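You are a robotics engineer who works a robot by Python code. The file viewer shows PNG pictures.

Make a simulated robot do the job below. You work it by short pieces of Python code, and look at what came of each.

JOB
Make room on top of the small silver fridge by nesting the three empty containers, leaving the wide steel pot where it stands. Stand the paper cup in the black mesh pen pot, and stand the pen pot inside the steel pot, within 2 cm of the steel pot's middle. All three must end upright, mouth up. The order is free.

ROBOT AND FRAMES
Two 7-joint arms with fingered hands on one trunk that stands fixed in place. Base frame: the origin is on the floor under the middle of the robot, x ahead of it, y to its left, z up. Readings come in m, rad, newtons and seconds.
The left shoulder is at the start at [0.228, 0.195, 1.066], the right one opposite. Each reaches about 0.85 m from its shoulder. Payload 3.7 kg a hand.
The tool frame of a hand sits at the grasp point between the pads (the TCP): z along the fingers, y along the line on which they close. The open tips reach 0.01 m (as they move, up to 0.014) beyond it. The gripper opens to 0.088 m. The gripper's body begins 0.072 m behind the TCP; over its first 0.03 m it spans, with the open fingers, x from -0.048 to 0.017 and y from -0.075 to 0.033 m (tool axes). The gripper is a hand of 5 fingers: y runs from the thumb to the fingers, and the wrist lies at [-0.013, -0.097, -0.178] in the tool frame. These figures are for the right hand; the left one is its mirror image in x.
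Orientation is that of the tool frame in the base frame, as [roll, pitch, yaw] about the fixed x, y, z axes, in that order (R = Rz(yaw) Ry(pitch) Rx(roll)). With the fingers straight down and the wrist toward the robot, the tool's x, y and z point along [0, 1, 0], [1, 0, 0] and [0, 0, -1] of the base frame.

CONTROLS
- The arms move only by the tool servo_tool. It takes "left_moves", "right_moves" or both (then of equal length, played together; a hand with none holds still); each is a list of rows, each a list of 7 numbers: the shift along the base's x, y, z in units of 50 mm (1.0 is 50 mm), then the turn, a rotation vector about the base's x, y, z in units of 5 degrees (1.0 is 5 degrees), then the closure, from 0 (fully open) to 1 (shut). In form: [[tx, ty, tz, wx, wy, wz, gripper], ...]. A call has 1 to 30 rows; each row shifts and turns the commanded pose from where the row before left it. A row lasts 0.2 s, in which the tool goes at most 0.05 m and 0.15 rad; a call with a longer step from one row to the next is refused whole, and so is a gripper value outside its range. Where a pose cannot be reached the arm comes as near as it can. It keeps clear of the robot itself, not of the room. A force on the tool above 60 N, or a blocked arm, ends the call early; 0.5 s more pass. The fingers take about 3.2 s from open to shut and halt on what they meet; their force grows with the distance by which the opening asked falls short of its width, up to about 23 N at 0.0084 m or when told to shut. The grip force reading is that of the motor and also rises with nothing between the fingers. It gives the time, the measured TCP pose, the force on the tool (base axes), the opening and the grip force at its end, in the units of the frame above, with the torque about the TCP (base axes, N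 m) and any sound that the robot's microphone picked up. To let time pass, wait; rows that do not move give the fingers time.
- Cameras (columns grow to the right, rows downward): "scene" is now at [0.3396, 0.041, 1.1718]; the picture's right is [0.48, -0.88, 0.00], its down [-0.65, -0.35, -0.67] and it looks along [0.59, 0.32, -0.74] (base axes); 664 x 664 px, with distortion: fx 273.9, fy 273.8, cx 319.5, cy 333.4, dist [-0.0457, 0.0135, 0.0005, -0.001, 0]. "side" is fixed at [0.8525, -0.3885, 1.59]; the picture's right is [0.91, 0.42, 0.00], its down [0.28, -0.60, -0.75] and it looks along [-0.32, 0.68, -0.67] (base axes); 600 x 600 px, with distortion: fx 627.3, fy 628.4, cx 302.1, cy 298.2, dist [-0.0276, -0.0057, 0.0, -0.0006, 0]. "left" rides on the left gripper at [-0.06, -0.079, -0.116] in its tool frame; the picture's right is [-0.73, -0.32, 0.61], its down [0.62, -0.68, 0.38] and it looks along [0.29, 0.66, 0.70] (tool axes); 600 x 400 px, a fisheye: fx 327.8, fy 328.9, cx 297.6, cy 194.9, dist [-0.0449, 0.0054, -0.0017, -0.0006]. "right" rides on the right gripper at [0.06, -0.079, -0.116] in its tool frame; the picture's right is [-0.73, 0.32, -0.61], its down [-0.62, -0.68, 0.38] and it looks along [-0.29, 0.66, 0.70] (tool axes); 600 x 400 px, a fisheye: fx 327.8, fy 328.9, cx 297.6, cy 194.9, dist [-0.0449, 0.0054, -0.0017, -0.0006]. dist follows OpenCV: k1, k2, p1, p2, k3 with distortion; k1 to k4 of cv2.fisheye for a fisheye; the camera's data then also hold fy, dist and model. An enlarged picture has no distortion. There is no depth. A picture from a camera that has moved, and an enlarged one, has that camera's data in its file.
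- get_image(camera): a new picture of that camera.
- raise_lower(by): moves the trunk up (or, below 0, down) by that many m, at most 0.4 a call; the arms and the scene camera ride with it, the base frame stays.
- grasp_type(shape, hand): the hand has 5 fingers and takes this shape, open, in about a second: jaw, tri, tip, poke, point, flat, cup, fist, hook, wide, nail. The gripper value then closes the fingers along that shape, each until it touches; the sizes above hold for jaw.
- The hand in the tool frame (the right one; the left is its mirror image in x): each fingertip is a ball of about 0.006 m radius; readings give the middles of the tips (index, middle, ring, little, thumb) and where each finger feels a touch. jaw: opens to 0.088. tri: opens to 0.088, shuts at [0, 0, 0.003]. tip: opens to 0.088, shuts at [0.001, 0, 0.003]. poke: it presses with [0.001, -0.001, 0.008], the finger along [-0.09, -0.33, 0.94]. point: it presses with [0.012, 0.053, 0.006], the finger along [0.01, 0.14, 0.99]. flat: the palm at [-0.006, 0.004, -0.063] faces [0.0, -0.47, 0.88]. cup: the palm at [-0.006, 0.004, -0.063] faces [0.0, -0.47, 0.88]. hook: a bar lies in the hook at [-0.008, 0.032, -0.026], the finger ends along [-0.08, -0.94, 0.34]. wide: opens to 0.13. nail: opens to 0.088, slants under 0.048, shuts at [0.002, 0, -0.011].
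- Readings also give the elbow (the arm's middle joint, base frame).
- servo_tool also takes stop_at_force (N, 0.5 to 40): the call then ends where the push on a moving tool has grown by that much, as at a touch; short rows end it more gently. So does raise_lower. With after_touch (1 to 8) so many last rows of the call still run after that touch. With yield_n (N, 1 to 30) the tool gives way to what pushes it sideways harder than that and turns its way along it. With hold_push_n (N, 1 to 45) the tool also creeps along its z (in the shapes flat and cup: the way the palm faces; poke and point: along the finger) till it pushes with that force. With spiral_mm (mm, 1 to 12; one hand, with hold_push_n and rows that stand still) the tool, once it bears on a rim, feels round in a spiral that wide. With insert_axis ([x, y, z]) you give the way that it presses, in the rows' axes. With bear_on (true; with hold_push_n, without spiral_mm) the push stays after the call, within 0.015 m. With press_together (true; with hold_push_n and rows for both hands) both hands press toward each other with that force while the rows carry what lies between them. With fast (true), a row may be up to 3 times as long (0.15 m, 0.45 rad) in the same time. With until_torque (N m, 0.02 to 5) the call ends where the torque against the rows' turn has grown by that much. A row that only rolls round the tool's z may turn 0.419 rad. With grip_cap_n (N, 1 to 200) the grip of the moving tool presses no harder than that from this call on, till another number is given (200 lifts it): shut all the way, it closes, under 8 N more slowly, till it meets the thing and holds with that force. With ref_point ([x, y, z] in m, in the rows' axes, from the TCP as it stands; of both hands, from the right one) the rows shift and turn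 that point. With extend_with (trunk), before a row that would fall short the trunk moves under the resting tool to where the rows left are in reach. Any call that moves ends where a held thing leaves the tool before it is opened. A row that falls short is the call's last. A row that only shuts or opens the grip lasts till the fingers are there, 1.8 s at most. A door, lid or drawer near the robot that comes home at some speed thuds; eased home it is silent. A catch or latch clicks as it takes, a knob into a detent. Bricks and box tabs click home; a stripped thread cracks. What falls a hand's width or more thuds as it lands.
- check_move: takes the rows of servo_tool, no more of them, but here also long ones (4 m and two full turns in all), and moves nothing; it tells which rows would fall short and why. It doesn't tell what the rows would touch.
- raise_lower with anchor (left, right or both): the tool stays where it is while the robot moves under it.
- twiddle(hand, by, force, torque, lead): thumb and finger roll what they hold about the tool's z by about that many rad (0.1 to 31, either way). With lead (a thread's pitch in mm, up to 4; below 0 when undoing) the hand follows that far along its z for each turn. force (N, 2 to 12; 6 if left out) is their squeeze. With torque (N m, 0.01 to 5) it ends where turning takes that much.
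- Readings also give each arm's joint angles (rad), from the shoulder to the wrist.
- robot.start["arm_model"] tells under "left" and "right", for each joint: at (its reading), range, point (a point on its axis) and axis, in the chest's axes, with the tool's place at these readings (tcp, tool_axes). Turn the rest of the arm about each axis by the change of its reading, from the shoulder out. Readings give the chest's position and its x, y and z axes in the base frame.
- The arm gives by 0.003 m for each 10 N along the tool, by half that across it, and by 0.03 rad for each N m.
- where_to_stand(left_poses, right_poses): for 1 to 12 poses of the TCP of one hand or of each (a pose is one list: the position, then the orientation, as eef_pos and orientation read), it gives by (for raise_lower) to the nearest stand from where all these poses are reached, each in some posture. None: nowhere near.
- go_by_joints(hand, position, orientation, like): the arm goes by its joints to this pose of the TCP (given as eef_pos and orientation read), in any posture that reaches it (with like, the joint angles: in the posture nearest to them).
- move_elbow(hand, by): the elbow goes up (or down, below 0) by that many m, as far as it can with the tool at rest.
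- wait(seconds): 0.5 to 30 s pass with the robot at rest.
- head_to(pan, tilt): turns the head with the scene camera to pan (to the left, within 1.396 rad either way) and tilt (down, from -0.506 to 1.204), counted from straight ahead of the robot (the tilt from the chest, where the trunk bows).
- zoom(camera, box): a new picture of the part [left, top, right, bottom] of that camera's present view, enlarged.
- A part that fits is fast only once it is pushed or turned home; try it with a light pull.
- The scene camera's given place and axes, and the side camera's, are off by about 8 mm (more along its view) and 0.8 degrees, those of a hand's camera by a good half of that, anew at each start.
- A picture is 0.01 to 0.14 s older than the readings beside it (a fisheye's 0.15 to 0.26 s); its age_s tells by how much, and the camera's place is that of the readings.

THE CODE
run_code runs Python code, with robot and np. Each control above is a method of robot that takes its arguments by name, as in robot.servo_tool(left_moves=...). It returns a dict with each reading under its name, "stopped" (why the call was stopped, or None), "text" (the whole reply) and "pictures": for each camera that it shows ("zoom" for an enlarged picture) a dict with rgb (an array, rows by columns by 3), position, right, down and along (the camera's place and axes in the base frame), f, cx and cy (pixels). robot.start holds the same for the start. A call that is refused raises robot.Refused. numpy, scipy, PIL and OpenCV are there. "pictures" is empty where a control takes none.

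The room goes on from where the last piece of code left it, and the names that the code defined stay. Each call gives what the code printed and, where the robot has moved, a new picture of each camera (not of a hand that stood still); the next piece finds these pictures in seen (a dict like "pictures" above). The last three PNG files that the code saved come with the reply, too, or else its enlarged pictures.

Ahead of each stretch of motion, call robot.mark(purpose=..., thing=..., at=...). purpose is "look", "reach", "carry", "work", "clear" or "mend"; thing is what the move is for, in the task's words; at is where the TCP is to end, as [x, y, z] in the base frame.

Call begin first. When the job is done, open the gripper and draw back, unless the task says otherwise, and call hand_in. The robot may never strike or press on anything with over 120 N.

Request:
begin()

```text
The code runs in /workdir/runs/start0.
time_s: 0.0
left_eef_pos: [0.467, 0.373, 1.1829]
left_orientation: [-3.141, -0.001, 1.573]
left_contact_force: [-0.9, 0.8, 0.7]
left_moment: [-0.01, 0.01, 0.02]
left_opening: 0.0878
left_grasp_force: 0.0
left_shape: jaw
left_fingertips: [[-0.0053, 0.0487, 0.002], [0.009, 0.05, 0.0029], [0.0234, 0.0496, -0.0002], [0.0361, 0.0484, -0.0156], [-0.0001, -0.0508, 0.0007]]
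left_joint angles: [1.04, 1.674, 0.688, 2.07, 1.874, -1.89, 0.597]
left_elbow: [0.2284, 0.5231, 1.1284]
right_eef_pos: [0.5188, -0.077, 1.1617]
right_orientation: [-3.141, 0.0, 1.569]
right_contact_force: [-0.4, -0.1, 0.2]
right_moment: [0.01, 0.0, -0.01]
right_opening: 0.0878
right_grasp_force: 0.0
right_shape: jaw
right_fingertips: [[0.0055, 0.0486, 0.0022], [-0.0087, 0.0495, 0.0025], [-0.0229, 0.0503, 0.0002], [-0.0363, 0.0481, -0.0166], [-0.0005, -0.05, 0.0009]]
right_joint angles: [2.7, 0.614, -1.033, 2.176, -1.431, 2.011, -1.587]
right_elbow: [0.4788, -0.3658, 1.2098]
trunk travel left (down, up): [-0.095, 0.321]
chest position: [0.2118, -0.0003, 1.0781]
chest axes: [[0.794, -0.0002, -0.6079], [0.0002, 1.0, 0.0], [0.6079, -0.0001, 0.794]]
head pan, tilt: [0.497, 0.838]
at 0 s; pictures: scene, right, left, side
```

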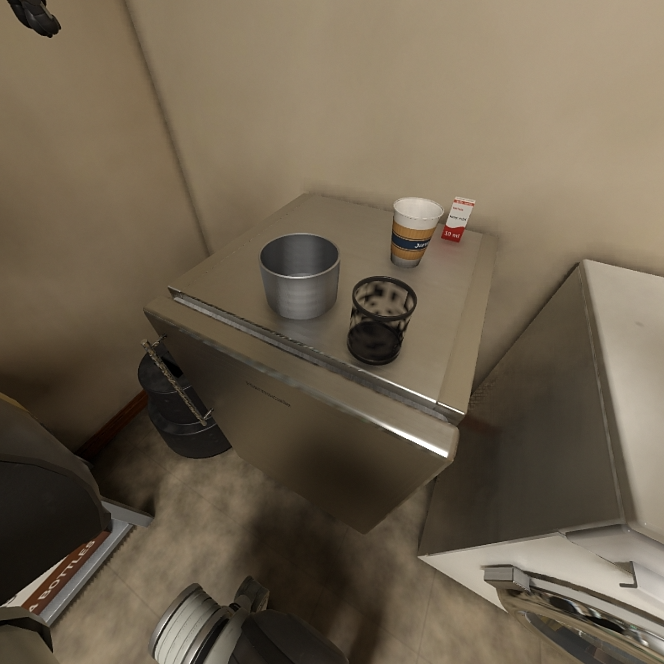

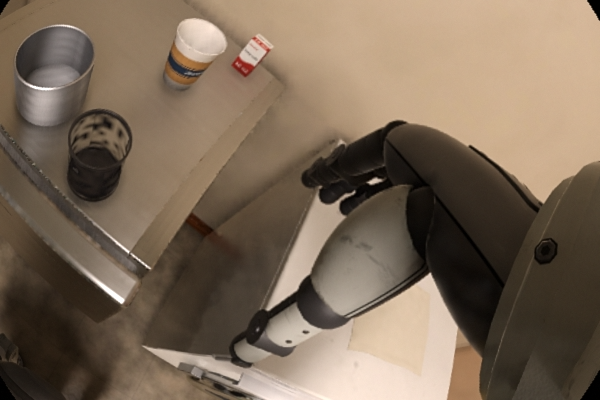

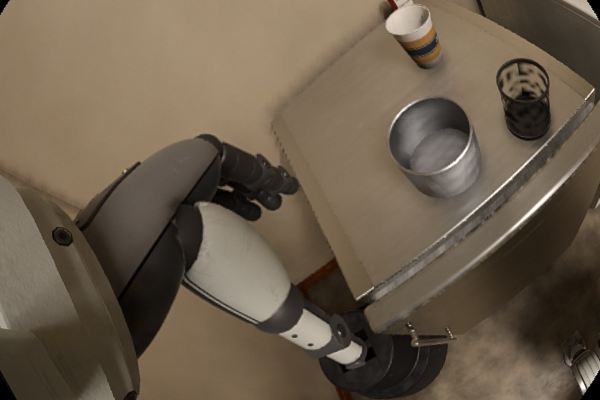

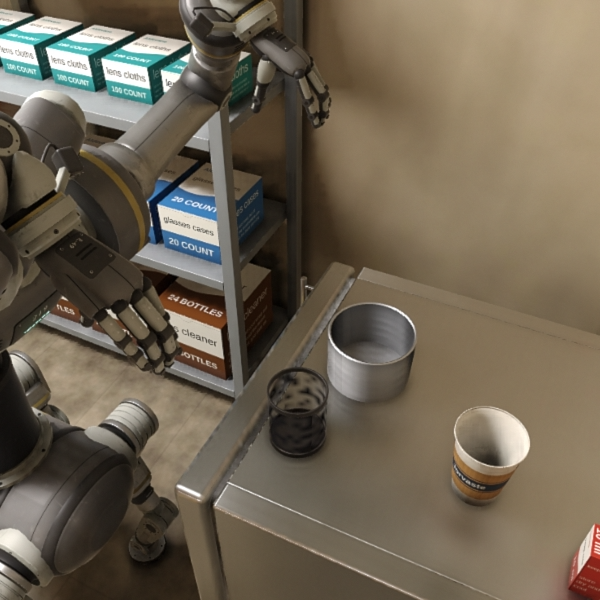

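```python
import numpy as np, cv2, json
from PIL import Image
print(robot.start.keys())
for k,p in robot.start['pictures'].items():
    print(k,{a:(b if a!='rgb' else b.shape) for a,b in p.items()})
print(robot.start['arm_model'])
Z={}
Z['side']=robot.zoom(camera='side',box=[250,280,550,580])['pictures']['zoom']
Z['scene']=robot.zoom(camera='scene',box=[245,160,485,400])['pictures']['zoom']
for k,p in Z.items():
    print(k,{a:(b if a!='rgb' else b.shape) for a,b in p.items()})
```

```text
dict_keys(['stopped', 'text', 'time_s', 'left_eef_pos', 'left_orientation', 'left_contact_force', 'left_moment', 'left_opening', 'left_grasp_force', 'left_shape', 'left_fingertips', 'left_joint angles', 'left_elbow', 'right_eef_pos', 'right_orientation', 'right_contact_force', 'right_moment', 'right_opening', 'right_grasp_force', 'right_shape', 'right_fingertips', 'right_joint angles', 'right_elbow', 'trunk travel left (down, up)', 'chest position', 'chest axes', 'head pan, tilt', 'pictures', 'arm_model'])
scene {'position': array([0.3396, 0.041 , 1.1718]), 'right': array([ 0.4776, -0.8786,  0.    ]), 'down': array([-0.653, -0.355, -0.669]), 'along': array([ 0.5878,  0.3195, -0.7433]), 'f': 273.9, 'cx': 319.5, 'cy': 333.4, 'fy': 273.8, 'dist': array([-0.0457,  0.0135,  0.0005, -0.001 ,  0.    ]), 'model': 'radial', 'age_s': 0.097, 'rgb': (664, 664, 3)}
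right {'position': array([ 0.4408, -0.0176,  1.2788]), 'right': array([ 0.3229, -0.7266,  0.6064]), 'down': array([-0.6822, -0.6228, -0.383 ]), 'along': array([ 0.6559, -0.2901, -0.6968]), 'f': 327.8, 'cx': 297.6, 'cy': 194.9, 'fy': 328.9, 'dist': array([-0.0449,  0.0054, -0.0017, -0.0006]), 'model': 'fisheye', 'age_s': 0.21, 'rgb': (400, 600, 3)}
left {'position': array([0.3881, 0.3132, 1.2995]), 'right': array([-0.3237, -0.725 , -0.608 ]), 'down': array([-0.6816,  0.6244, -0.3816]), 'along': array([ 0.6563,  0.2909, -0.6961]), 'f': 327.8, 'cx': 297.6, 'cy': 194.9, 'fy': 328.9, 'dist': array([-0.0449,  0.0054, -0.0017, -0.0006]), 'model': 'fisheye', 'age_s': 0.213, 'rgb': (400, 600, 3)}
side {'position': array([ 0.8525, -0.3885,  1.59  ]), 'right': array([0.9055, 0.4244, 0.    ]), 'down': array([ 0.2826, -0.6029, -0.746 ]), 'along': array([-0.3166,  0.6755, -0.6659]), 'f': 627.3, 'cx': 302.1, 'cy': 298.2, 'fy': 628.4, 'dist': array([-0.0276, -0.0057,  0.    , -0.0006,  0.    ]), 'model': 'radial', 'age_s': 0.071, 'rgb': (600, 600, 3)}
{'left': {'at': [1.03952, 1.67342, 0.68766, 2.07048, 1.87501, -1.89002, 0.5969], 'range': [[-1.15192, 2.96706], [-0.40143, 2.56563], [-2.56563, 2.56563], [0.03491, 2.51327], [-2.86234, 2.86234], [-2.00713, 2.00713], [-3.00197, 3.00197]], 'point': [[0.02, 0.125, 0.0], [0.02, 0.195, 0.0], [0.0112, 0.2943, 0.0052], [-0.014, 0.5241, 0.0469], [-0.0275, 0.4969, 0.145], [-0.0467, 0.3854, 0.3207], [0.0063, 0.3854, 0.3059]], 'axis': [[0.0, -1.0, 0.0], [0.5067, 0.0, 0.8621], [0.0884, -0.9947, -0.0519], [0.9843, 0.0792, 0.1577], [0.0917, 0.5338, -0.8406], [-0.1509, -0.827, -0.5416], [-0.9633, 0.0001, 0.2683]], 'slides': [False, False, False, False, False, False, False], 'tcp': [0.1383, 0.3728, 0.2383], 'tool_axes': [[0.0001, 1.0, 0.0001], [0.794, -0.0001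, 0.6079], [0.6079, 0.0, -0.794]]}, 'right': {'at': [2.6995, 0.6147, -1.03306, 2.1759, -1.43117, 2.00992, -1.58616], 'range': [[-1.15192, 2.96706], [-0.40143, 2.56563], [-2.56563, 2.56563], [0.03491, 2.51327], [-2.86234, 2.86234], [-2.00713, 2.00713], [-3.00197, 3.00197]], 'point': [[0.02, -0.125, 0.0], [0.02, -0.195, 0.0], [0.0549, -0.2526, 0.0737], [0.1288, -0.3659, 0.2658], [0.0933, -0.2792, 0.308], [0.0086, -0.0901, 0.3348], [0.0616, -0.0901, 0.32]], 'axis': [[0.0, -1.0, 0.0], [0.9039, 0.0, -0.4278], [0.3495, -0.5767, 0.7384], [-0.9027, -0.4184, 0.1005], [-0.4052, 0.9051, 0.1284], [-0.2688, 0.0163, -0.963], [0.9632, -0.0004, -0.2689]], 'slides': [False, False, False, False, False, False, False], 'tcp': [0.1936, -0.0775, 0.2524], 'tool_axes': [[0.0006, 1.0, 0.0008], [0.7944, -0.001, 0.6074], [0.6074, 0.0003, -0.7944]]}}
side {'position': array([ 0.8525, -0.3885,  1.59  ]), 'right': array([0.9055, 0.4244, 0.    ]), 'down': array([ 0.2826, -0.6029, -0.746 ]), 'along': array([-0.3166,  0.6755, -0.6659]), 'f': 1241.3, 'cx': 103.5, 'cy': 36.4, 'age_s': 0.071, 'rgb': (600, 600, 3)}
scene {'position': array([0.3396, 0.041 , 1.1718]), 'right': array([ 0.4776, -0.8786,  0.    ]), 'down': array([-0.653, -0.355, -0.669]), 'along': array([ 0.5878,  0.3195, -0.7433]), 'f': 736.9, 'cx': 204.0, 'cy': 481.4, 'age_s': 0.097, 'rgb': (664, 664, 3)}
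at 0 s; pictures: 002_zoom.png, 003_zoom.png
```

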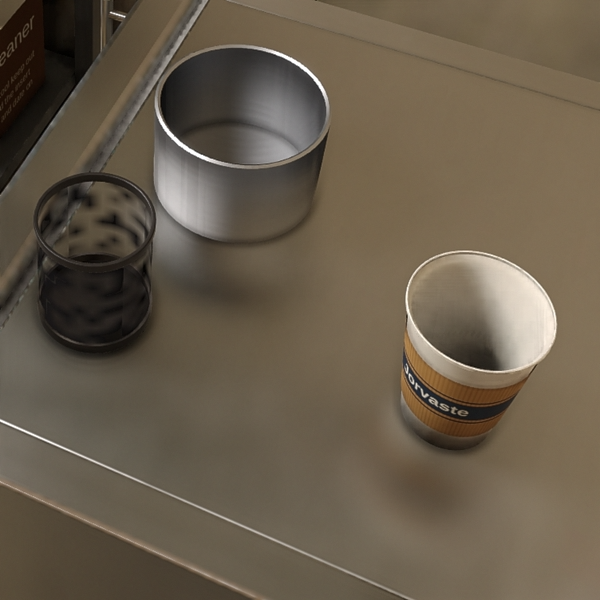

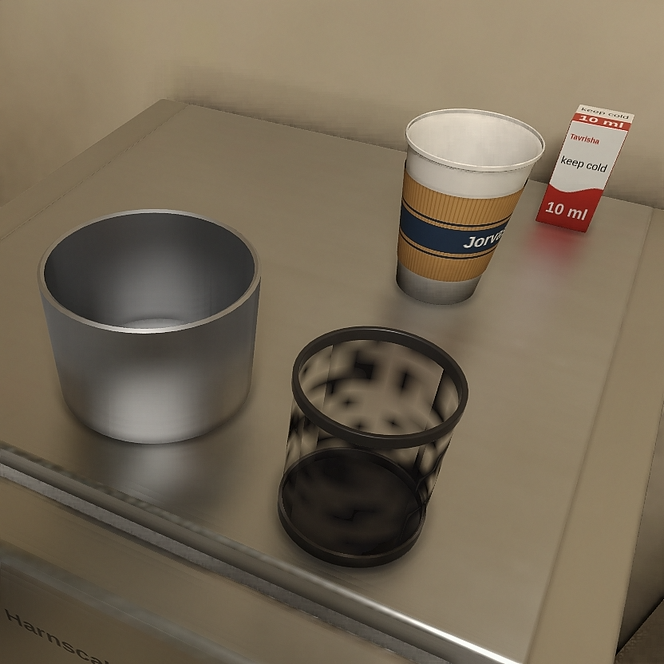

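```python
def zm(cam,box): return robot.zoom(camera=cam,box=box)['pictures']['zoom']
Z['right']=zm('right',[0,0,290,220])
Z['left']=zm('left',[360,0,580,220])
for k in ['right','left']:
    p=Z[k];print(k,{a:(b if a!='rgb' else b.shape) for a,b in p.items()})
```

```text
right {'position': array([ 0.4408, -0.0176,  1.2788]), 'right': array([ 0.3229, -0.7266,  0.6064]), 'down': array([-0.6822, -0.6228, -0.383 ]), 'along': array([ 0.6559, -0.2901, -0.6968]), 'f': 265.4, 'cx': 569.0, 'cy': 569.0, 'age_s': 0.21, 'rgb': (600, 600, 3)}
left {'position': array([0.3881, 0.3132, 1.2995]), 'right': array([-0.3237, -0.725 , -0.608 ]), 'down': array([-0.6816,  0.6244, -0.3816]), 'along': array([ 0.6563,  0.2909, -0.6961]), 'f': 419.0, 'cx': -81.2, 'cy': 511.0, 'age_s': 0.213, 'rgb': (600, 600, 3)}
at 0 s; pictures: 004_zoom.png, 005_zoom.png
```

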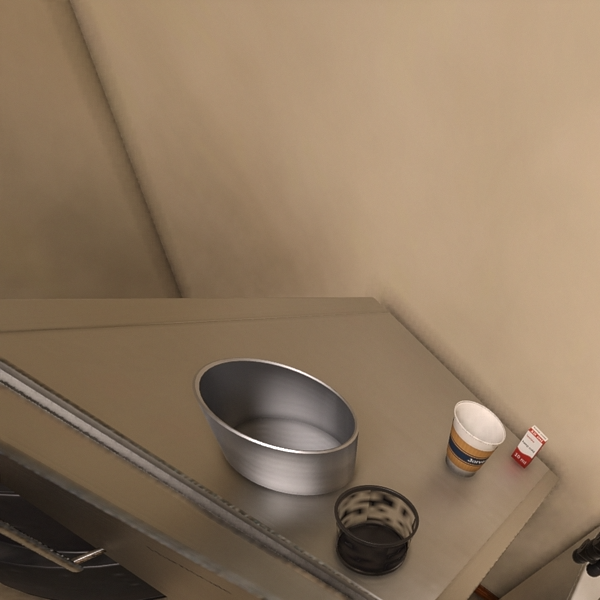

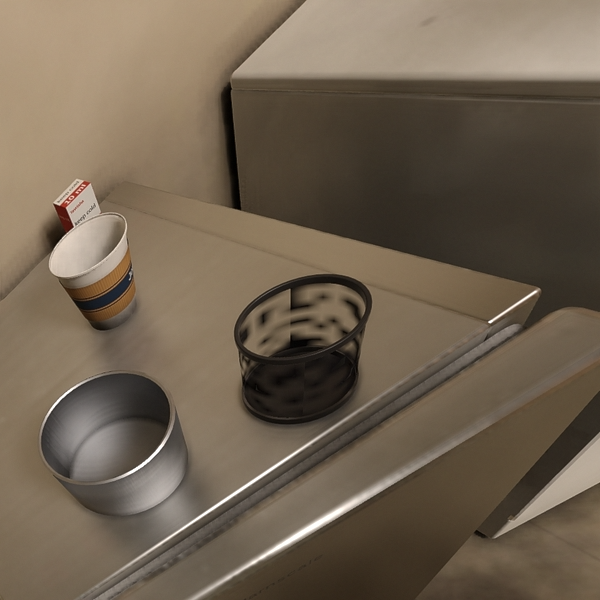

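```python
Z['side_pot']=zm('side',[312,292,432,412])
Z['side_pen']=zm('side',[245,358,350,463])
Z['side_cup']=zm('side',[435,398,547,510])
```

```text
at 0 s; pictures: 006_zoom.png, 007_zoom.png, 008_zoom.png
```

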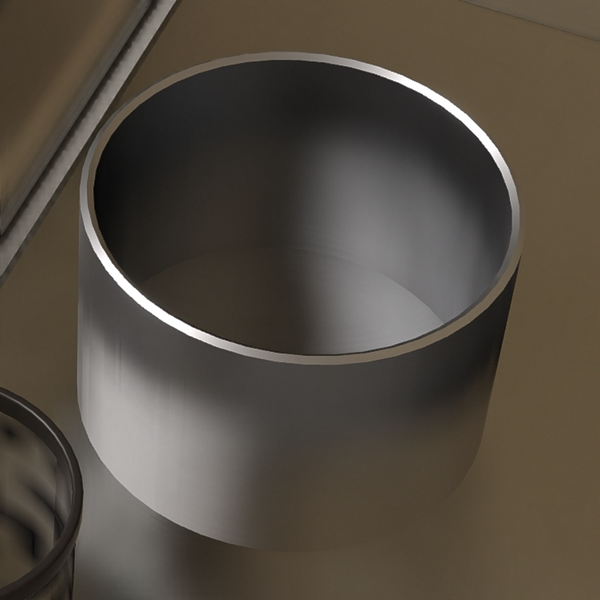

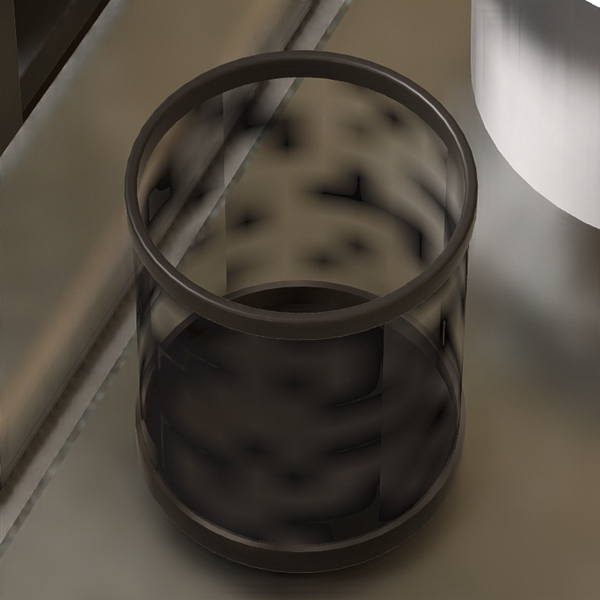

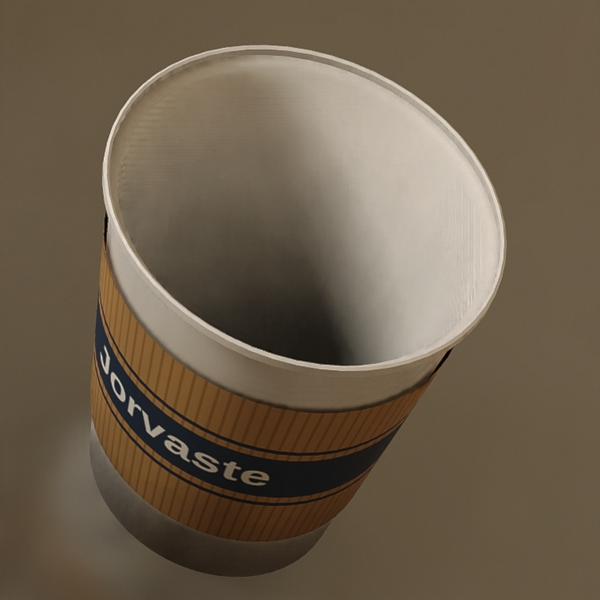

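```python
Z['scene_pot']=zm('scene',[245,222,355,332])
Z['scene_pen']=zm('scene',[328,265,438,375])
Z['scene_cup']=zm('scene',[375,178,485,288])
```

```text
at 0 s; pictures: 009_zoom.png, 010_zoom.png, 011_zoom.png
```

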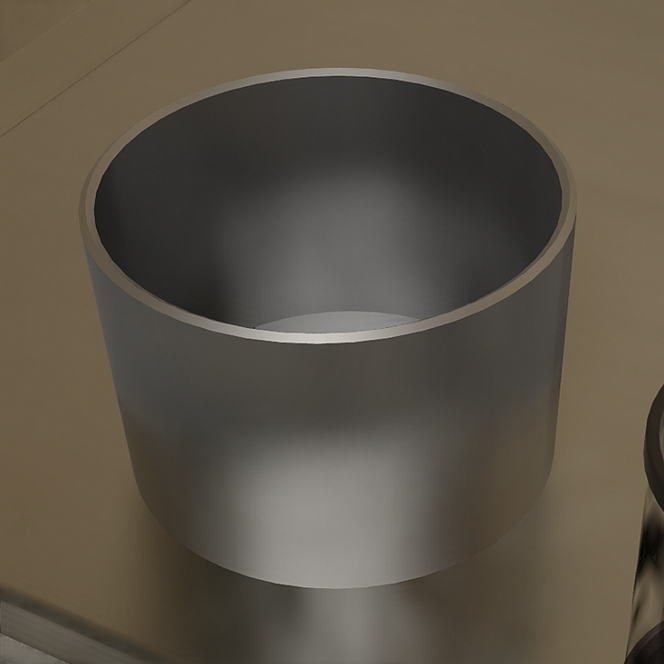

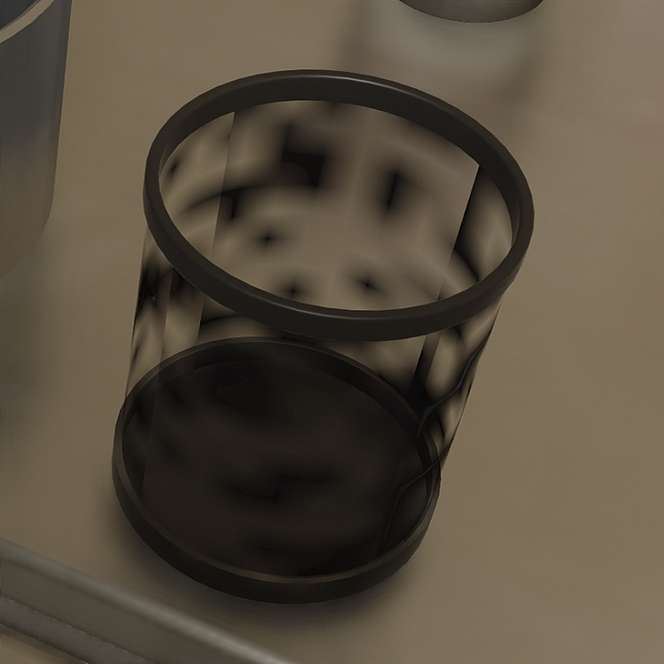

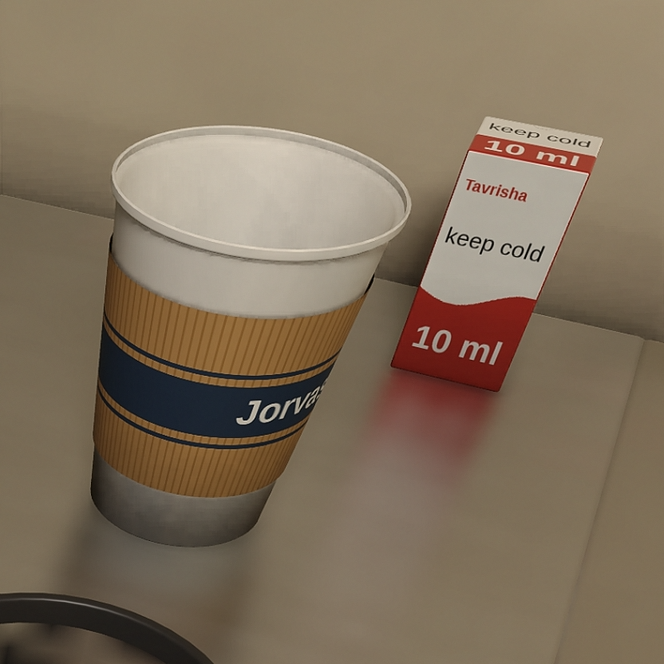

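```python
Z['left_pot']=zm('left',[382,90,490,202])
Z['left_pen']=zm('left',[490,52,558,145])
Z['left_cup']=zm('left',[380,0,452,74])
```

```text
at 0 s; pictures: 012_zoom.png, 013_zoom.png, 014_zoom.png
```

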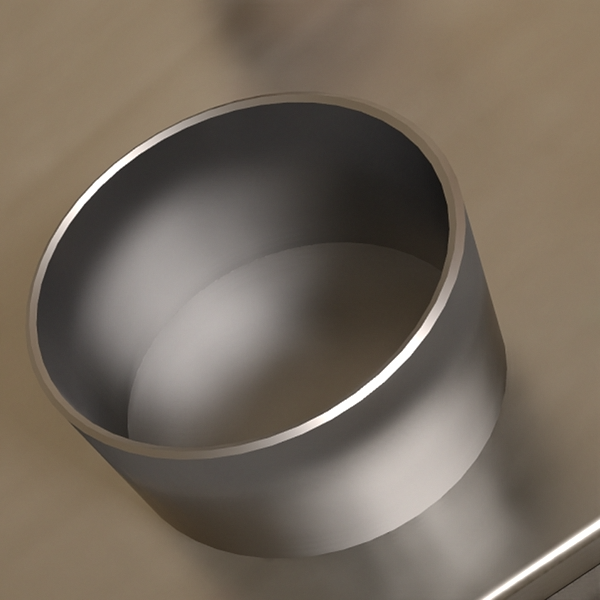

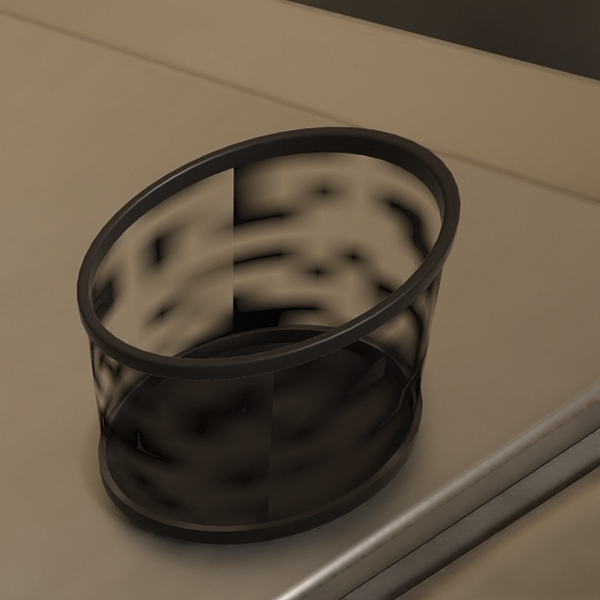

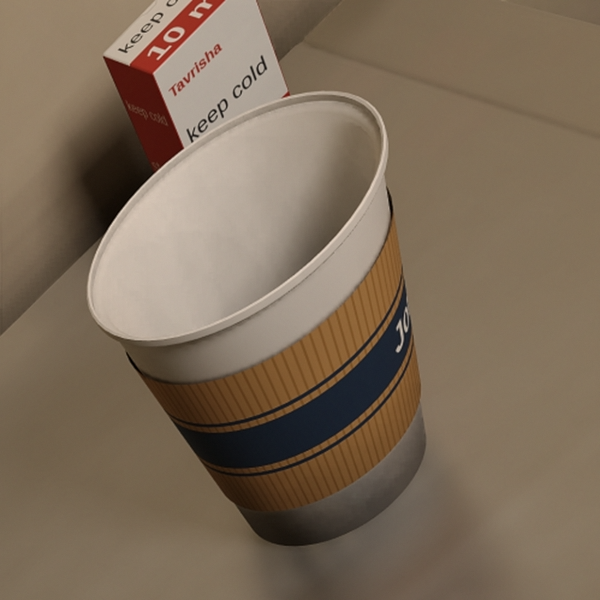

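```python
Z['right_pot']=zm('right',[10,20,100,130])
Z['right_pen']=zm('right',[60,104,138,206])
Z['right_cup']=zm('right',[158,12,236,94])
```

```text
at 0 s; pictures: 015_zoom.png, 016_zoom.png, 017_zoom.png
```

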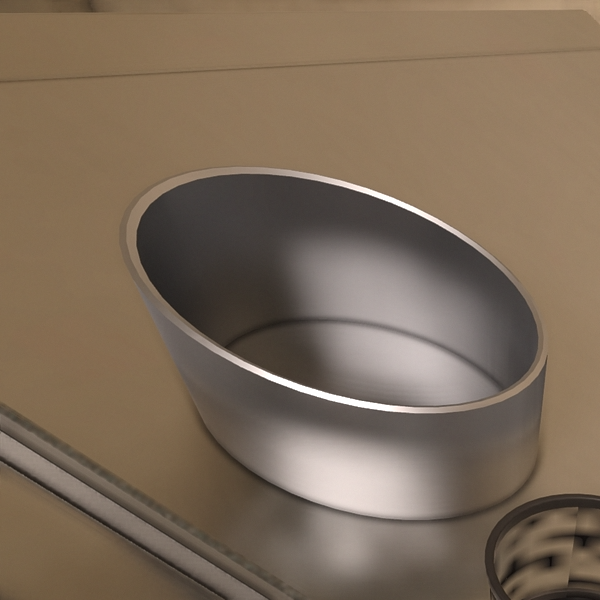

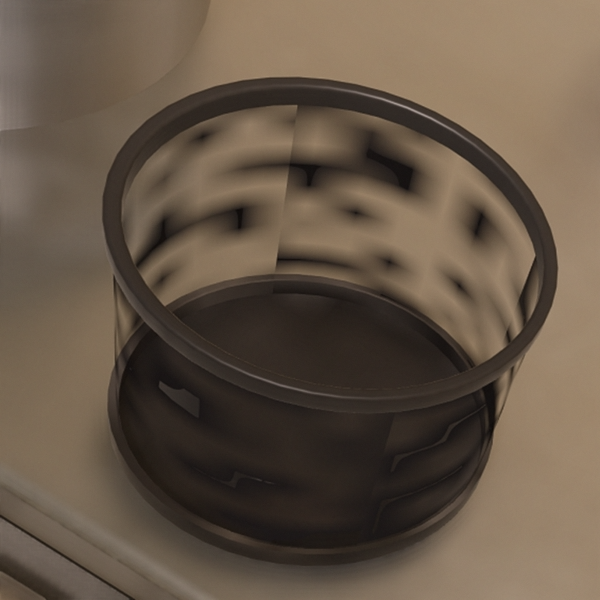

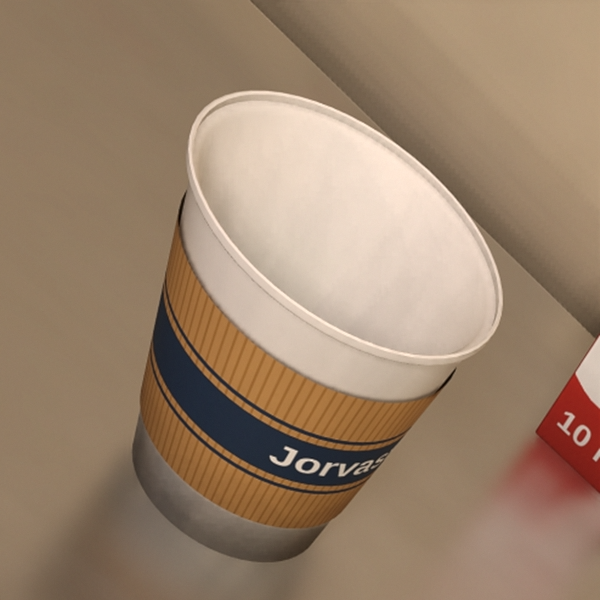

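```python
from scipy.optimize import least_squares
from scipy.spatial.transform import Rotation as Rot
def camR(p): return np.array([p['right'],p['down'],p['along']])
def proj(p,X,d=None):
    X=np.atleast_2d(X).astype(float); R=camR(p); c=np.array(p['position'])
    if d is not None:
        c=c+d[:3]; R=R@Rot.from_rotvec(d[3:]).as_matrix().T
    Y=(X-c)@R.T
    if p.get('model')=='fisheye':
        K=np.array([[p['f'],0,p['cx']],[0,p['fy'],p['cy']],[0,0,1]])
        return cv2.fisheye.projectPoints(Y.reshape(-1,1,3),np.zeros(3),np.zeros(3),K,np.array(p['dist']))[0].reshape(-1,2)
    if p.get('model')=='radial':
        K=np.array([[p['f'],0,p['cx']],[0,p['fy'],p['cy']],[0,0,1]])
        return cv2.projectPoints(Y.reshape(-1,1,3),np.zeros(3),np.zeros(3),K,np.array(p['dist']))[0].reshape(-1,2)
    return np.c_[p['f']*Y[:,0]/Y[:,2]+p['cx'],p['f']*Y[:,1]/Y[:,2]+p['cy']]
th=np.linspace(0,2*np.pi,721)
def circ(x,y,z,r): return np.c_[x+r*np.cos(th),y+r*np.sin(th),np.full_like(th,z)]
def dist_curve(uv,pts):
    out=[]
    a=uv[:-1];b=uv[1:];ab=b-a
    for q in np.array(pts,float):
        t=np.clip(((q-a)*ab).sum(1)/(ab**2).sum(1),0,1)
        dd=q-(a+t[:,None]*ab); n=np.linalg.norm(dd,axis=1); i=n.argmin()
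        out.append(n[i]*np.sign(ab[i,0]*dd[i,1]-ab[i,1]*dd[i,0]))
    return np.array(out)
obs={
('side_pot','pot_in'):[(94,195),(290,60),(512,220),(315,355),(150,300),(445,323)],
('side_pot','pot_bot'):[(80,412),(150,508),(260,550),(470,465)],
('scene_pot','pot_in'):[(94,208),(335,76),(562,203),(330,333),(253,328),(420,321)],
('scene_pot','pot_bot'):[(140,495),(335,589),(220,567),(450,567),(545,485)],
('left_pot','pot_in'):[(37,320),(300,102),(449,225),(190,447),(130,438),(443,269)],
('left_pot','pot_bot'):[(280,558),(506,380),(180,530),(420,513)],
('right_pot','pot_in'):[(136,240),(250,174),(538,340),(420,406),(226,347),(502,388)],
('right_pot','pot_bot'):[(420,520),(230,458),(530,478),(320,504)],
('side_cup','cup_top'):[(103,180),(260,45),(506,248),(350,371)],
('side_cup','cup_bot'):[(90,450),(235,577),(140,543),(310,550)],
('scene_cup','cup_top'):[(111,178),(230,125),(411,208),(290,260)],
('scene_cup','cup_bot'):[(92,495),(185,546),(130,533),(245,532)],
('left_cup','cup_top'):[(88,295),(325,91),(389,145),(145,346)],
('left_cup','cup_bot'):[(290,546),(426,440),(370,518),(255,533)],
('right_cup','cup_top'):[(186,160),(255,90),(503,300),(425,365)],
('right_cup','cup_bot'):[(133,460),(270,562),(185,533),(310,548)],
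('side_pen','pen_top'):[(125,190),(300,51),(477,200),(300,326)],
('side_pen','pen_bot'):[(298,573),(160,503),(440,500),(220,555)],
('scene_pen','pen_top'):[(144,185),(315,70),(534,215),(360,321)],
('scene_pen','pen_bot'):[(295,603),(113,475),(180,570),(400,567)],
('left_pen','pen_top'):[(78,293),(335,127),(461,203),(190,369)],
('left_pen','pen_bot'):[(210,543),(102,480),(350,507),(410,450)],
('right_pen','pen_top'):[(103,205),(285,78),(558,268),(365,401)],
('right_pen','pen_bot'):[(325,563),(110,430),(180,523),(440,532)],
}
cams=['side','scene','left','right']
def model(v):
    z0=v[0]
    return dict(pot_in=(v[1],v[2],v[3],v[4]),pot_bot=(v[1],v[2],z0,v[5]),
                pen_top=(v[6],v[7],v[8],v[9]),pen_bot=(v[6],v[7],z0,v[10]),
                cup_top=(v[11],v[12],v[13],v[14]),cup_bot=(v[11],v[12],z0,v[15]))
def res(v):
    m=model(v); r=[]
    for (k,n),pts in obs.items():
        i=cams.index(k.split('_')[0]); d=v[16+6*i:22+6*i]
        r+=list(dist_curve(proj(Z[k],circ(*m[n]),d),pts)/2.0)
    for i in range(4):
        s=1 if i<2 else .55
        d=v[16+6*i:22+6*i]; r+=list(d[:3]/(0.005*s))+list(d[3:]/(0.008*s))
    return np.array(r)
def ray(p,uv):
    d=np.array([(uv[0]-p['cx'])/p['f'],(uv[1]-p['cy'])/p['f'],1])@camR(p); return np.array(p['position']),d/np.linalg.norm(d)
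def tri(rs):
    A=sum(np.eye(3)-np.outer(d,d) for c,d in rs); b=sum((np.eye(3)-np.outer(d,d))@c for c,d in rs); return np.linalg.solve(A,b)
ini={}
for o,n in [('pot','pot_in'),('pen','pen_top'),('cup','cup_top')]:
    ini[o]=tri([ray(Z[c+'_'+o],np.mean(obs[(c+'_'+o,n)][:4],0)) for c in cams]); print(o,ini[o])
v0=np.r_[ini['pot'][2]-.09,ini['pot'],.06,.06,ini['pen'],.04,.04,ini['cup'],.04,.03,np.zeros(24)]
s=least_squares(res,v0,x_scale=0.01,loss='soft_l1'); V=s.x
M=model(V)
for k in M: print(k,np.round(M[k],4))
print(np.round(V[16:].reshape(4,6),4)); print(np.round(s.fun,1))
print(np.sqrt(np.diag(np.linalg.inv(s.jac.T@s.jac)))[:16].round(4))
D={c:V[16+6*i:22+6*i] for i,c in enumerate(cams)}
```

```text
pot [0.66214924 0.25236719 0.93081921]
pen [0.61605538 0.0960943  0.94284445]
cup [0.86670751 0.11957277 0.95687132]
pot_in [0.6663 0.2521 0.9336 0.0618]
pot_bot [0.6663 0.2521 0.8493 0.0642]
pen_top [0.6181 0.0957 0.9456 0.0409]
pen_bot [0.6181 0.0957 0.8493 0.0403]
cup_top [0.8668 0.1197 0.9596 0.0454]
cup_bot [0.8668 0.1197 0.8493 0.0302]
[[-0.0029 -0.0029 -0.0038  0.0039 -0.001  -0.0023]
 [ 0.0034 -0.0006  0.0002 -0.0006  0.0015 -0.0014]
 [ 0.0007  0.0012  0.0058  0.0018 -0.0017  0.0009]
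 [-0.0008 -0.0002 -0.002   0.0026  0.0013  0.003 ]]
[-0.6  0.3  0.5  0.4  0.5  0.1 -0.3  0.1  0.4 -1.1  0.   0.1  0.4 -0.1
 -0.3  0.3 -0.1  0.4  0.5  0.3 -0.4 -0.  -0.3 -0.3  0.3 -0.1 -0.2  0.2
 -0.5 -0.8  0.   0.2 -0.3 -0.1  0.2 -0.6 -1.3  0.2  1.2  0.6  0.1 -1.3
  0.2 -0.2 -1.4 -0.2  0.3  0.7 -0.2 -0.6  1.4 -0.3  2.6 -0.4  0.2  0.3
 -0.7 -0.9  0.1  0.   1.5  0.2 -0.2 -0.6  0.   0.4  0.9  0.2  1.3 -0.3
  0.1 -0.1  0.8 -0.3  0.4 -0.   0.4  0.2 -0.1 -2.3  0.3  0.4  0.1  0.
 -0.1 -0.3  0.5 -0.5  0.4 -0.7  0.2  0.4  0.5 -0.3  0.6 -1.5  0.4 -0.1
 -0.3 -0.2 -0.5 -0.8  1.  -1.6  2.5 -0.6 -0.6 -0.8  0.5 -0.1 -0.3  0.7
 -0.1  0.  -0.1  0.2 -0.2  0.3  0.4  2.1  0.4 -0.4  0.2 -0.3 -0.1 -0.7
  0.6  0.3  0.7]
[0.0045 0.0027 0.0025 0.004  0.0005 0.0006 0.0024 0.0021 0.0039 0.0003
 0.0004 0.0038 0.0024 0.0039 0.0004 0.0004]
at 0 s; pictures: none, as the robot has not moved
```

```python
Z['side_lh']=zm('side',[200,0,350,150])
Z['side_rh']=zm('side',[20,210,200,390])
Z['scene_wide']=zm('scene',[120,100,540,520])
```

```text
at 0 s; pictures: 018_zoom.png, 019_zoom.png, 020_zoom.png
```

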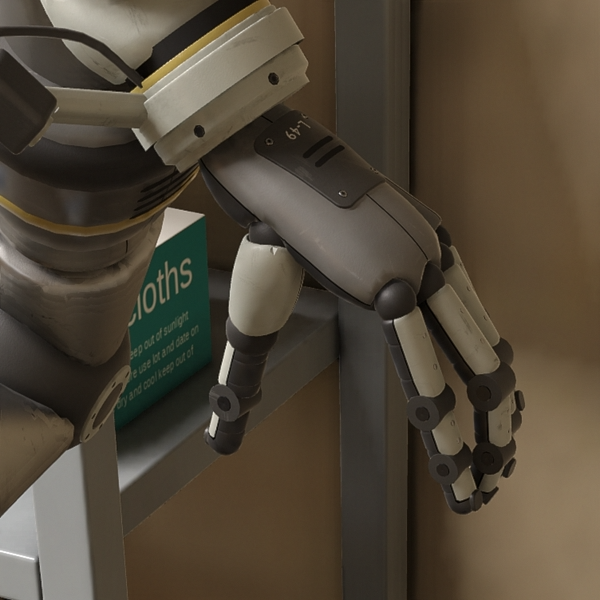

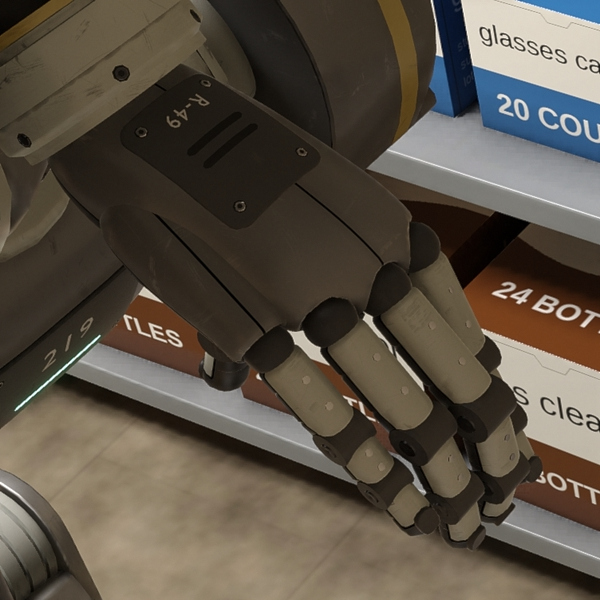

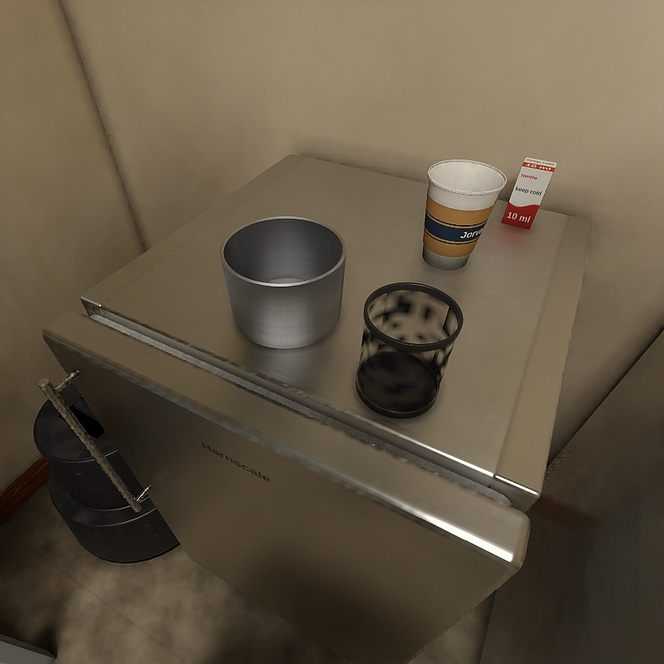

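```python
def rayd(p,uv,d=None):
    c,v=ray(p,uv)
    if d is not None: c=c+d[:3]; v=Rot.from_rotvec(d[3:]).apply(v)
    return c,v
def onz(p,uv,z,d=None):
    c,v=rayd(p,uv,d); return c+v*(z-c[2])/v[2]
z0=V[0]
for uv in [(391,367),(499,391)]: print('box',onz(Z['scene_cup'],uv,z0,D['scene']))
b=onz(Z['scene_cup'],(499,391),z0,D['scene']); c,v=rayd(Z['scene_cup'],(597,158),D['scene']); print('box top',c+v*(b[0]-c[0])/v[0])
for uv in [(295,153),(588,217),(540,492),(82,297)]: print('fridge',onz(Z['scene_wide'],uv,z0,D['scene']))
def Rtool(yaw_deg): return Rot.from_euler('z',yaw_deg,degrees=True)*Rot.from_matrix(np.array([[0,1,0],[1,0,0],[0,0,-1]]).T)
st=robot.start
def pose(r,h='left'): return np.array(r[h+'_eef_pos']),Rot.from_euler('xyz',r[h+'_orientation'])
def row(p0,R0,p1,R1,g): return list((np.array(p1)-p0)/0.05)+list(np.degrees((R1*R0.inv()).as_rotvec())/5)+[g]
for yaw in [0,-30,-45,-60]:
    p,R=pose(st); rows=[]
    for q in [(0.618,0.096,0.99),(0.618,0.096,0.935),(0.618,0.096,1.045),(0.666,0.252,1.045),(0.666,0.252,0.938),(0.666,0.252,1.0),(0.867,0.12,1.0),(0.867,0.12,0.945),(0.867,0.12,1.07),(0.666,0.252,1.07),(0.666,0.252,0.96)]:
        rows.append(row(p,R,q,Rtool(yaw),0)); p=np.array(q);R=Rtool(yaw)
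    print(yaw,robot.check_move(left_moves=rows)['text'])
# overlay
ims=[]
for k in ['side_pen','scene_pen']:
    im=Z[k]['rgb'].copy(); d=D[k.split('_')[0]]
    for cc,col in [((0.6181,0.0957,0.9475,0.0392),(255,0,0)),((0.6181,0.0957,0.9405,0.0408),(0,255,0)),((0.6181,0.0957,0.9405,0.0378),(0,255,255))]:
        cv2.polylines(im,[np.round(proj(Z[k],circ(*cc),d)).astype(np.int32)],True,col,1)
    ims.append(cv2.resize(im,(664,664)))
Image.fromarray(np.hstack(ims)).save('ov.png')
```

```text
box [0.99843606 0.07072951 0.84932722]
box [0.99966985 0.02950193 0.84932722]
box top [0.99966985 0.02941537 0.93826973]
fridge [1.08183757 0.48295857 0.84932722]
fridge [ 1.08136253 -0.04407089  0.84932722]
fridge [ 0.5674119  -0.0499973   0.84932722]
fridge [0.56750572 0.4883945  0.84932722]
0 left hand would fall short: row 7, 8, 9 (row 7: joint 2 at its end (1 is at the shoulder); short by 0.034 m and 0.0 rad; another posture of the arm reaches the last pose; with extend_with the robot looks for a place from which the rows are in reach)
left fingertips at the last pose, as now bent (base frame): [[0.715, 0.247, 0.959], [0.716, 0.261, 0.958], [0.716, 0.275, 0.961], [0.714, 0.288, 0.977], [0.616, 0.252, 0.96]]
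-30 left hand would fall short: row 7, 8, 9 (row 7: joint 2 at its end (1 is at the shoulder); short by 0.021 m and 0.0 rad; another posture of the arm reaches the last pose; with extend_with the robot looks for a place from which the rows are in reach)
left fingertips at the last pose, as now bent (base frame): [[0.706, 0.223, 0.959], [0.714, 0.234, 0.958], [0.721, 0.247, 0.961], [0.726, 0.259, 0.977], [0.623, 0.277, 0.96]]
-45 left hand would fall short: row 7, 8, 9 (row 7: joint 2 at its end (1 is at the shoulder); short by 0.029 m and 0.0 rad; another posture of the arm reaches the last pose; with extend_with the robot looks for a place from which the rows are in reach)
left fingertips at the last pose, as now bent (base frame): [[0.697, 0.214, 0.959], [0.708, 0.223, 0.958], [0.718, 0.233, 0.961], [0.725, 0.243, 0.977], [0.631, 0.287, 0.96]]
-60 left hand would fall short: row 7, 8, 9, 10 (row 7: joint 2 at its end (1 is at the shoulder); short by 0.043 m and 0.0 rad; another posture of the arm reaches the last pose; with extend_with the robot looks for a place from which the rows are in reach)
left fingertips at the last pose, as now bent (base frame): [[0.686, 0.207, 0.959], [0.699, 0.213, 0.958], [0.711, 0.22, 0.961], [0.721, 0.228, 0.977], [0.641, 0.295, 0.96]]
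at 0 s; pictures: scene, side, ov.png
```

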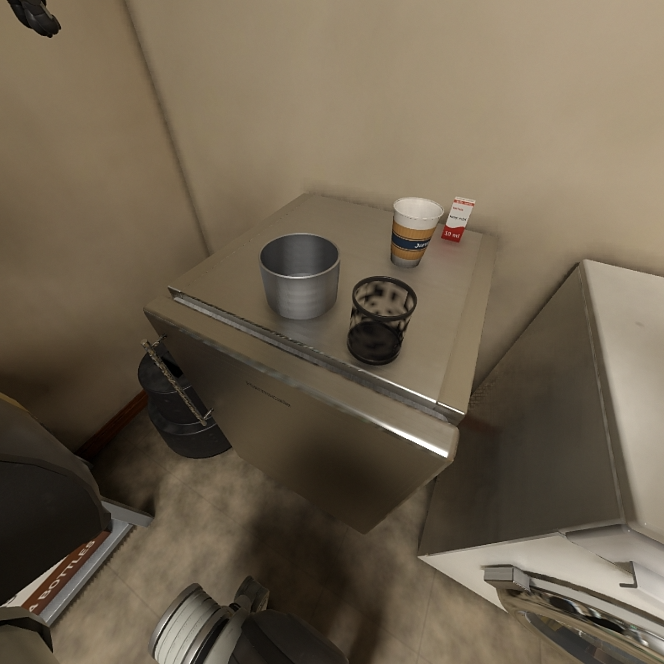

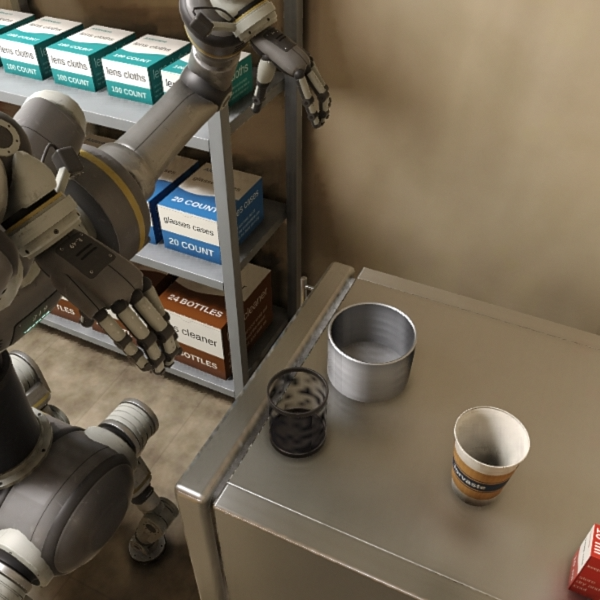

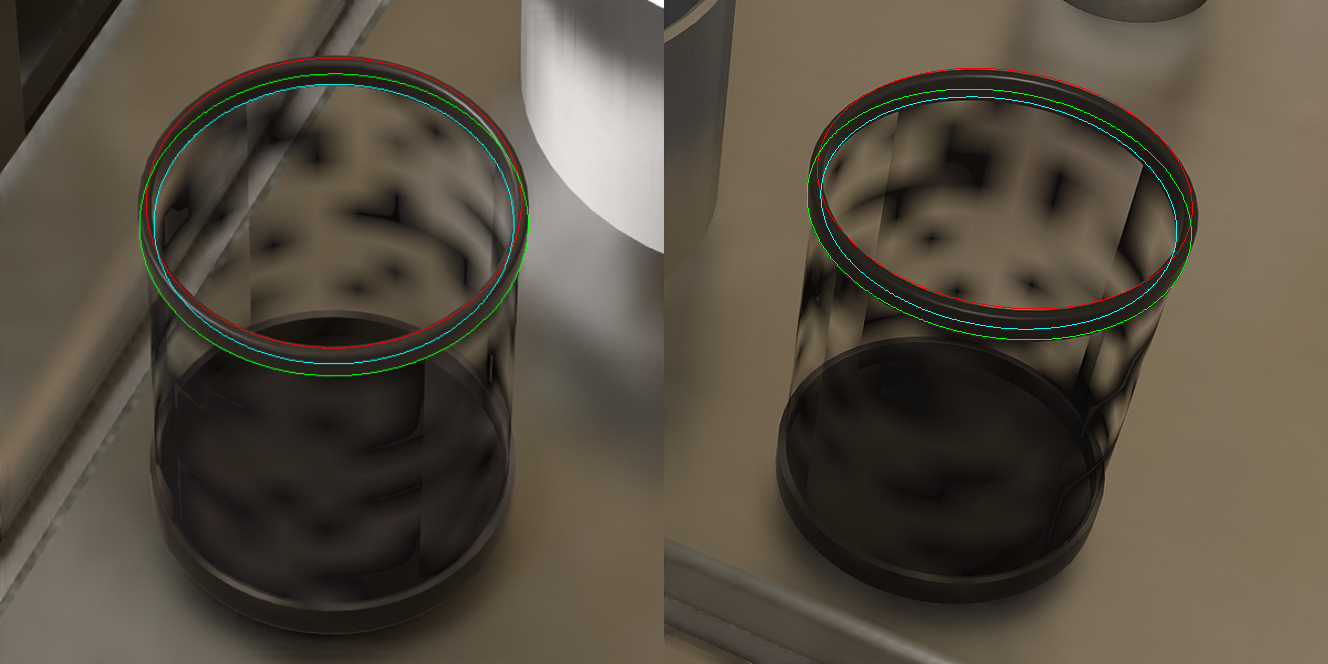

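```python
for yaw in [0,20,35,50,65,80]:
    p,R=pose(st,'right'); rows=[]
    for q in [(0.618,0.096,0.99),(0.618,0.096,0.935),(0.618,0.096,1.045),(0.666,0.252,1.045),(0.666,0.252,0.938),(0.666,0.252,1.0),(0.867,0.12,1.0),(0.867,0.12,0.945),(0.867,0.12,1.07),(0.666,0.252,1.07),(0.666,0.252,0.96),(0.666,0.252,1.05),(0.55,0.0,1.12)]:
        rows.append(row(p,R,q,Rtool(yaw),0)); p=np.array(q);R=Rtool(yaw)
    print(yaw,robot.check_move(right_moves=rows)['text'])
```

```text
0 right hand would fall short: row 9 (row 9: the arm would meet the robot's body; short by 0.025 m and 0.0 rad; another posture of the arm reaches the last pose; with extend_with the robot looks for a place from which the rows are in reach)
right fingertips at the last pose, as now bent (base frame): [[0.6, 0.005, 1.118], [0.601, -0.009, 1.117], [0.601, -0.023, 1.12], [0.599, -0.036, 1.136], [0.501, -0.001, 1.119]]
20 every row is in reach
right fingertips at the last pose, as now bent (base frame): [[0.595, 0.021, 1.118], [0.601, 0.008, 1.117], [0.606, -0.005, 1.12], [0.608, -0.018, 1.136], [0.504, -0.018, 1.119]]
35 right hand would fall short: row 9 (row 9: joint 7 at its end (1 is at the shoulder); short by 0.068 m and 0.0 rad; another posture of the arm reaches the last pose; with extend_with the robot looks for a place from which the rows are in reach)
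right fingertips at the last pose, as now bent (base frame): [[0.588, 0.032, 1.118], [0.597, 0.021, 1.117], [0.605, 0.009, 1.12], [0.611, -0.002, 1.136], [0.51, -0.029, 1.119]]
50 right hand would fall short: row 7, 8, 9, 10 (row 7: joint 7 at its end (1 is at the shoulder); short by 0.083 m and 0.0 rad; another posture of the arm reaches the last pose; with extend_with the robot looks for a place from which the rows are in reach)
right fingertips at the last pose, as now bent (base frame): [[0.578, 0.04, 1.118], [0.59, 0.032, 1.117], [0.6, 0.023, 1.12], [0.609, 0.013, 1.136], [0.519, -0.039, 1.119]]
65 right hand would fall short: row 7, 8, 9, 10 (row 7: joint 7 at its end (1 is at the shoulder); short by 0.19 m and 0.0 rad; another posture of the arm reaches the last pose; with extend_with the robot looks for a place from which the rows are in reach)
right fingertips at the last pose, as now bent (base frame): [[0.567, 0.046, 1.118], [0.58, 0.041, 1.117], [0.593, 0.035, 1.12], [0.604, 0.028, 1.136], [0.53, -0.046, 1.119]]
80 right hand would fall short: row 1, 2, 3, 4, 5, 6, 7, 8, 9, 10, 11, 12, 13 (row 1: joint 7 at its end (1 is at the shoulder); short by 0.01 m and 0.052 rad; another posture of the arm reaches the last pose; with extend_with the robot looks for a place from which the rows are in reach)
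right fingertips at the last pose, as now bent (base frame): [[0.554, 0.049, 1.118], [0.568, 0.047, 1.117], [0.582, 0.045, 1.12], [0.594, 0.041, 1.136], [0.542, -0.05, 1.119]]
at 0 s; pictures: scene, side
```

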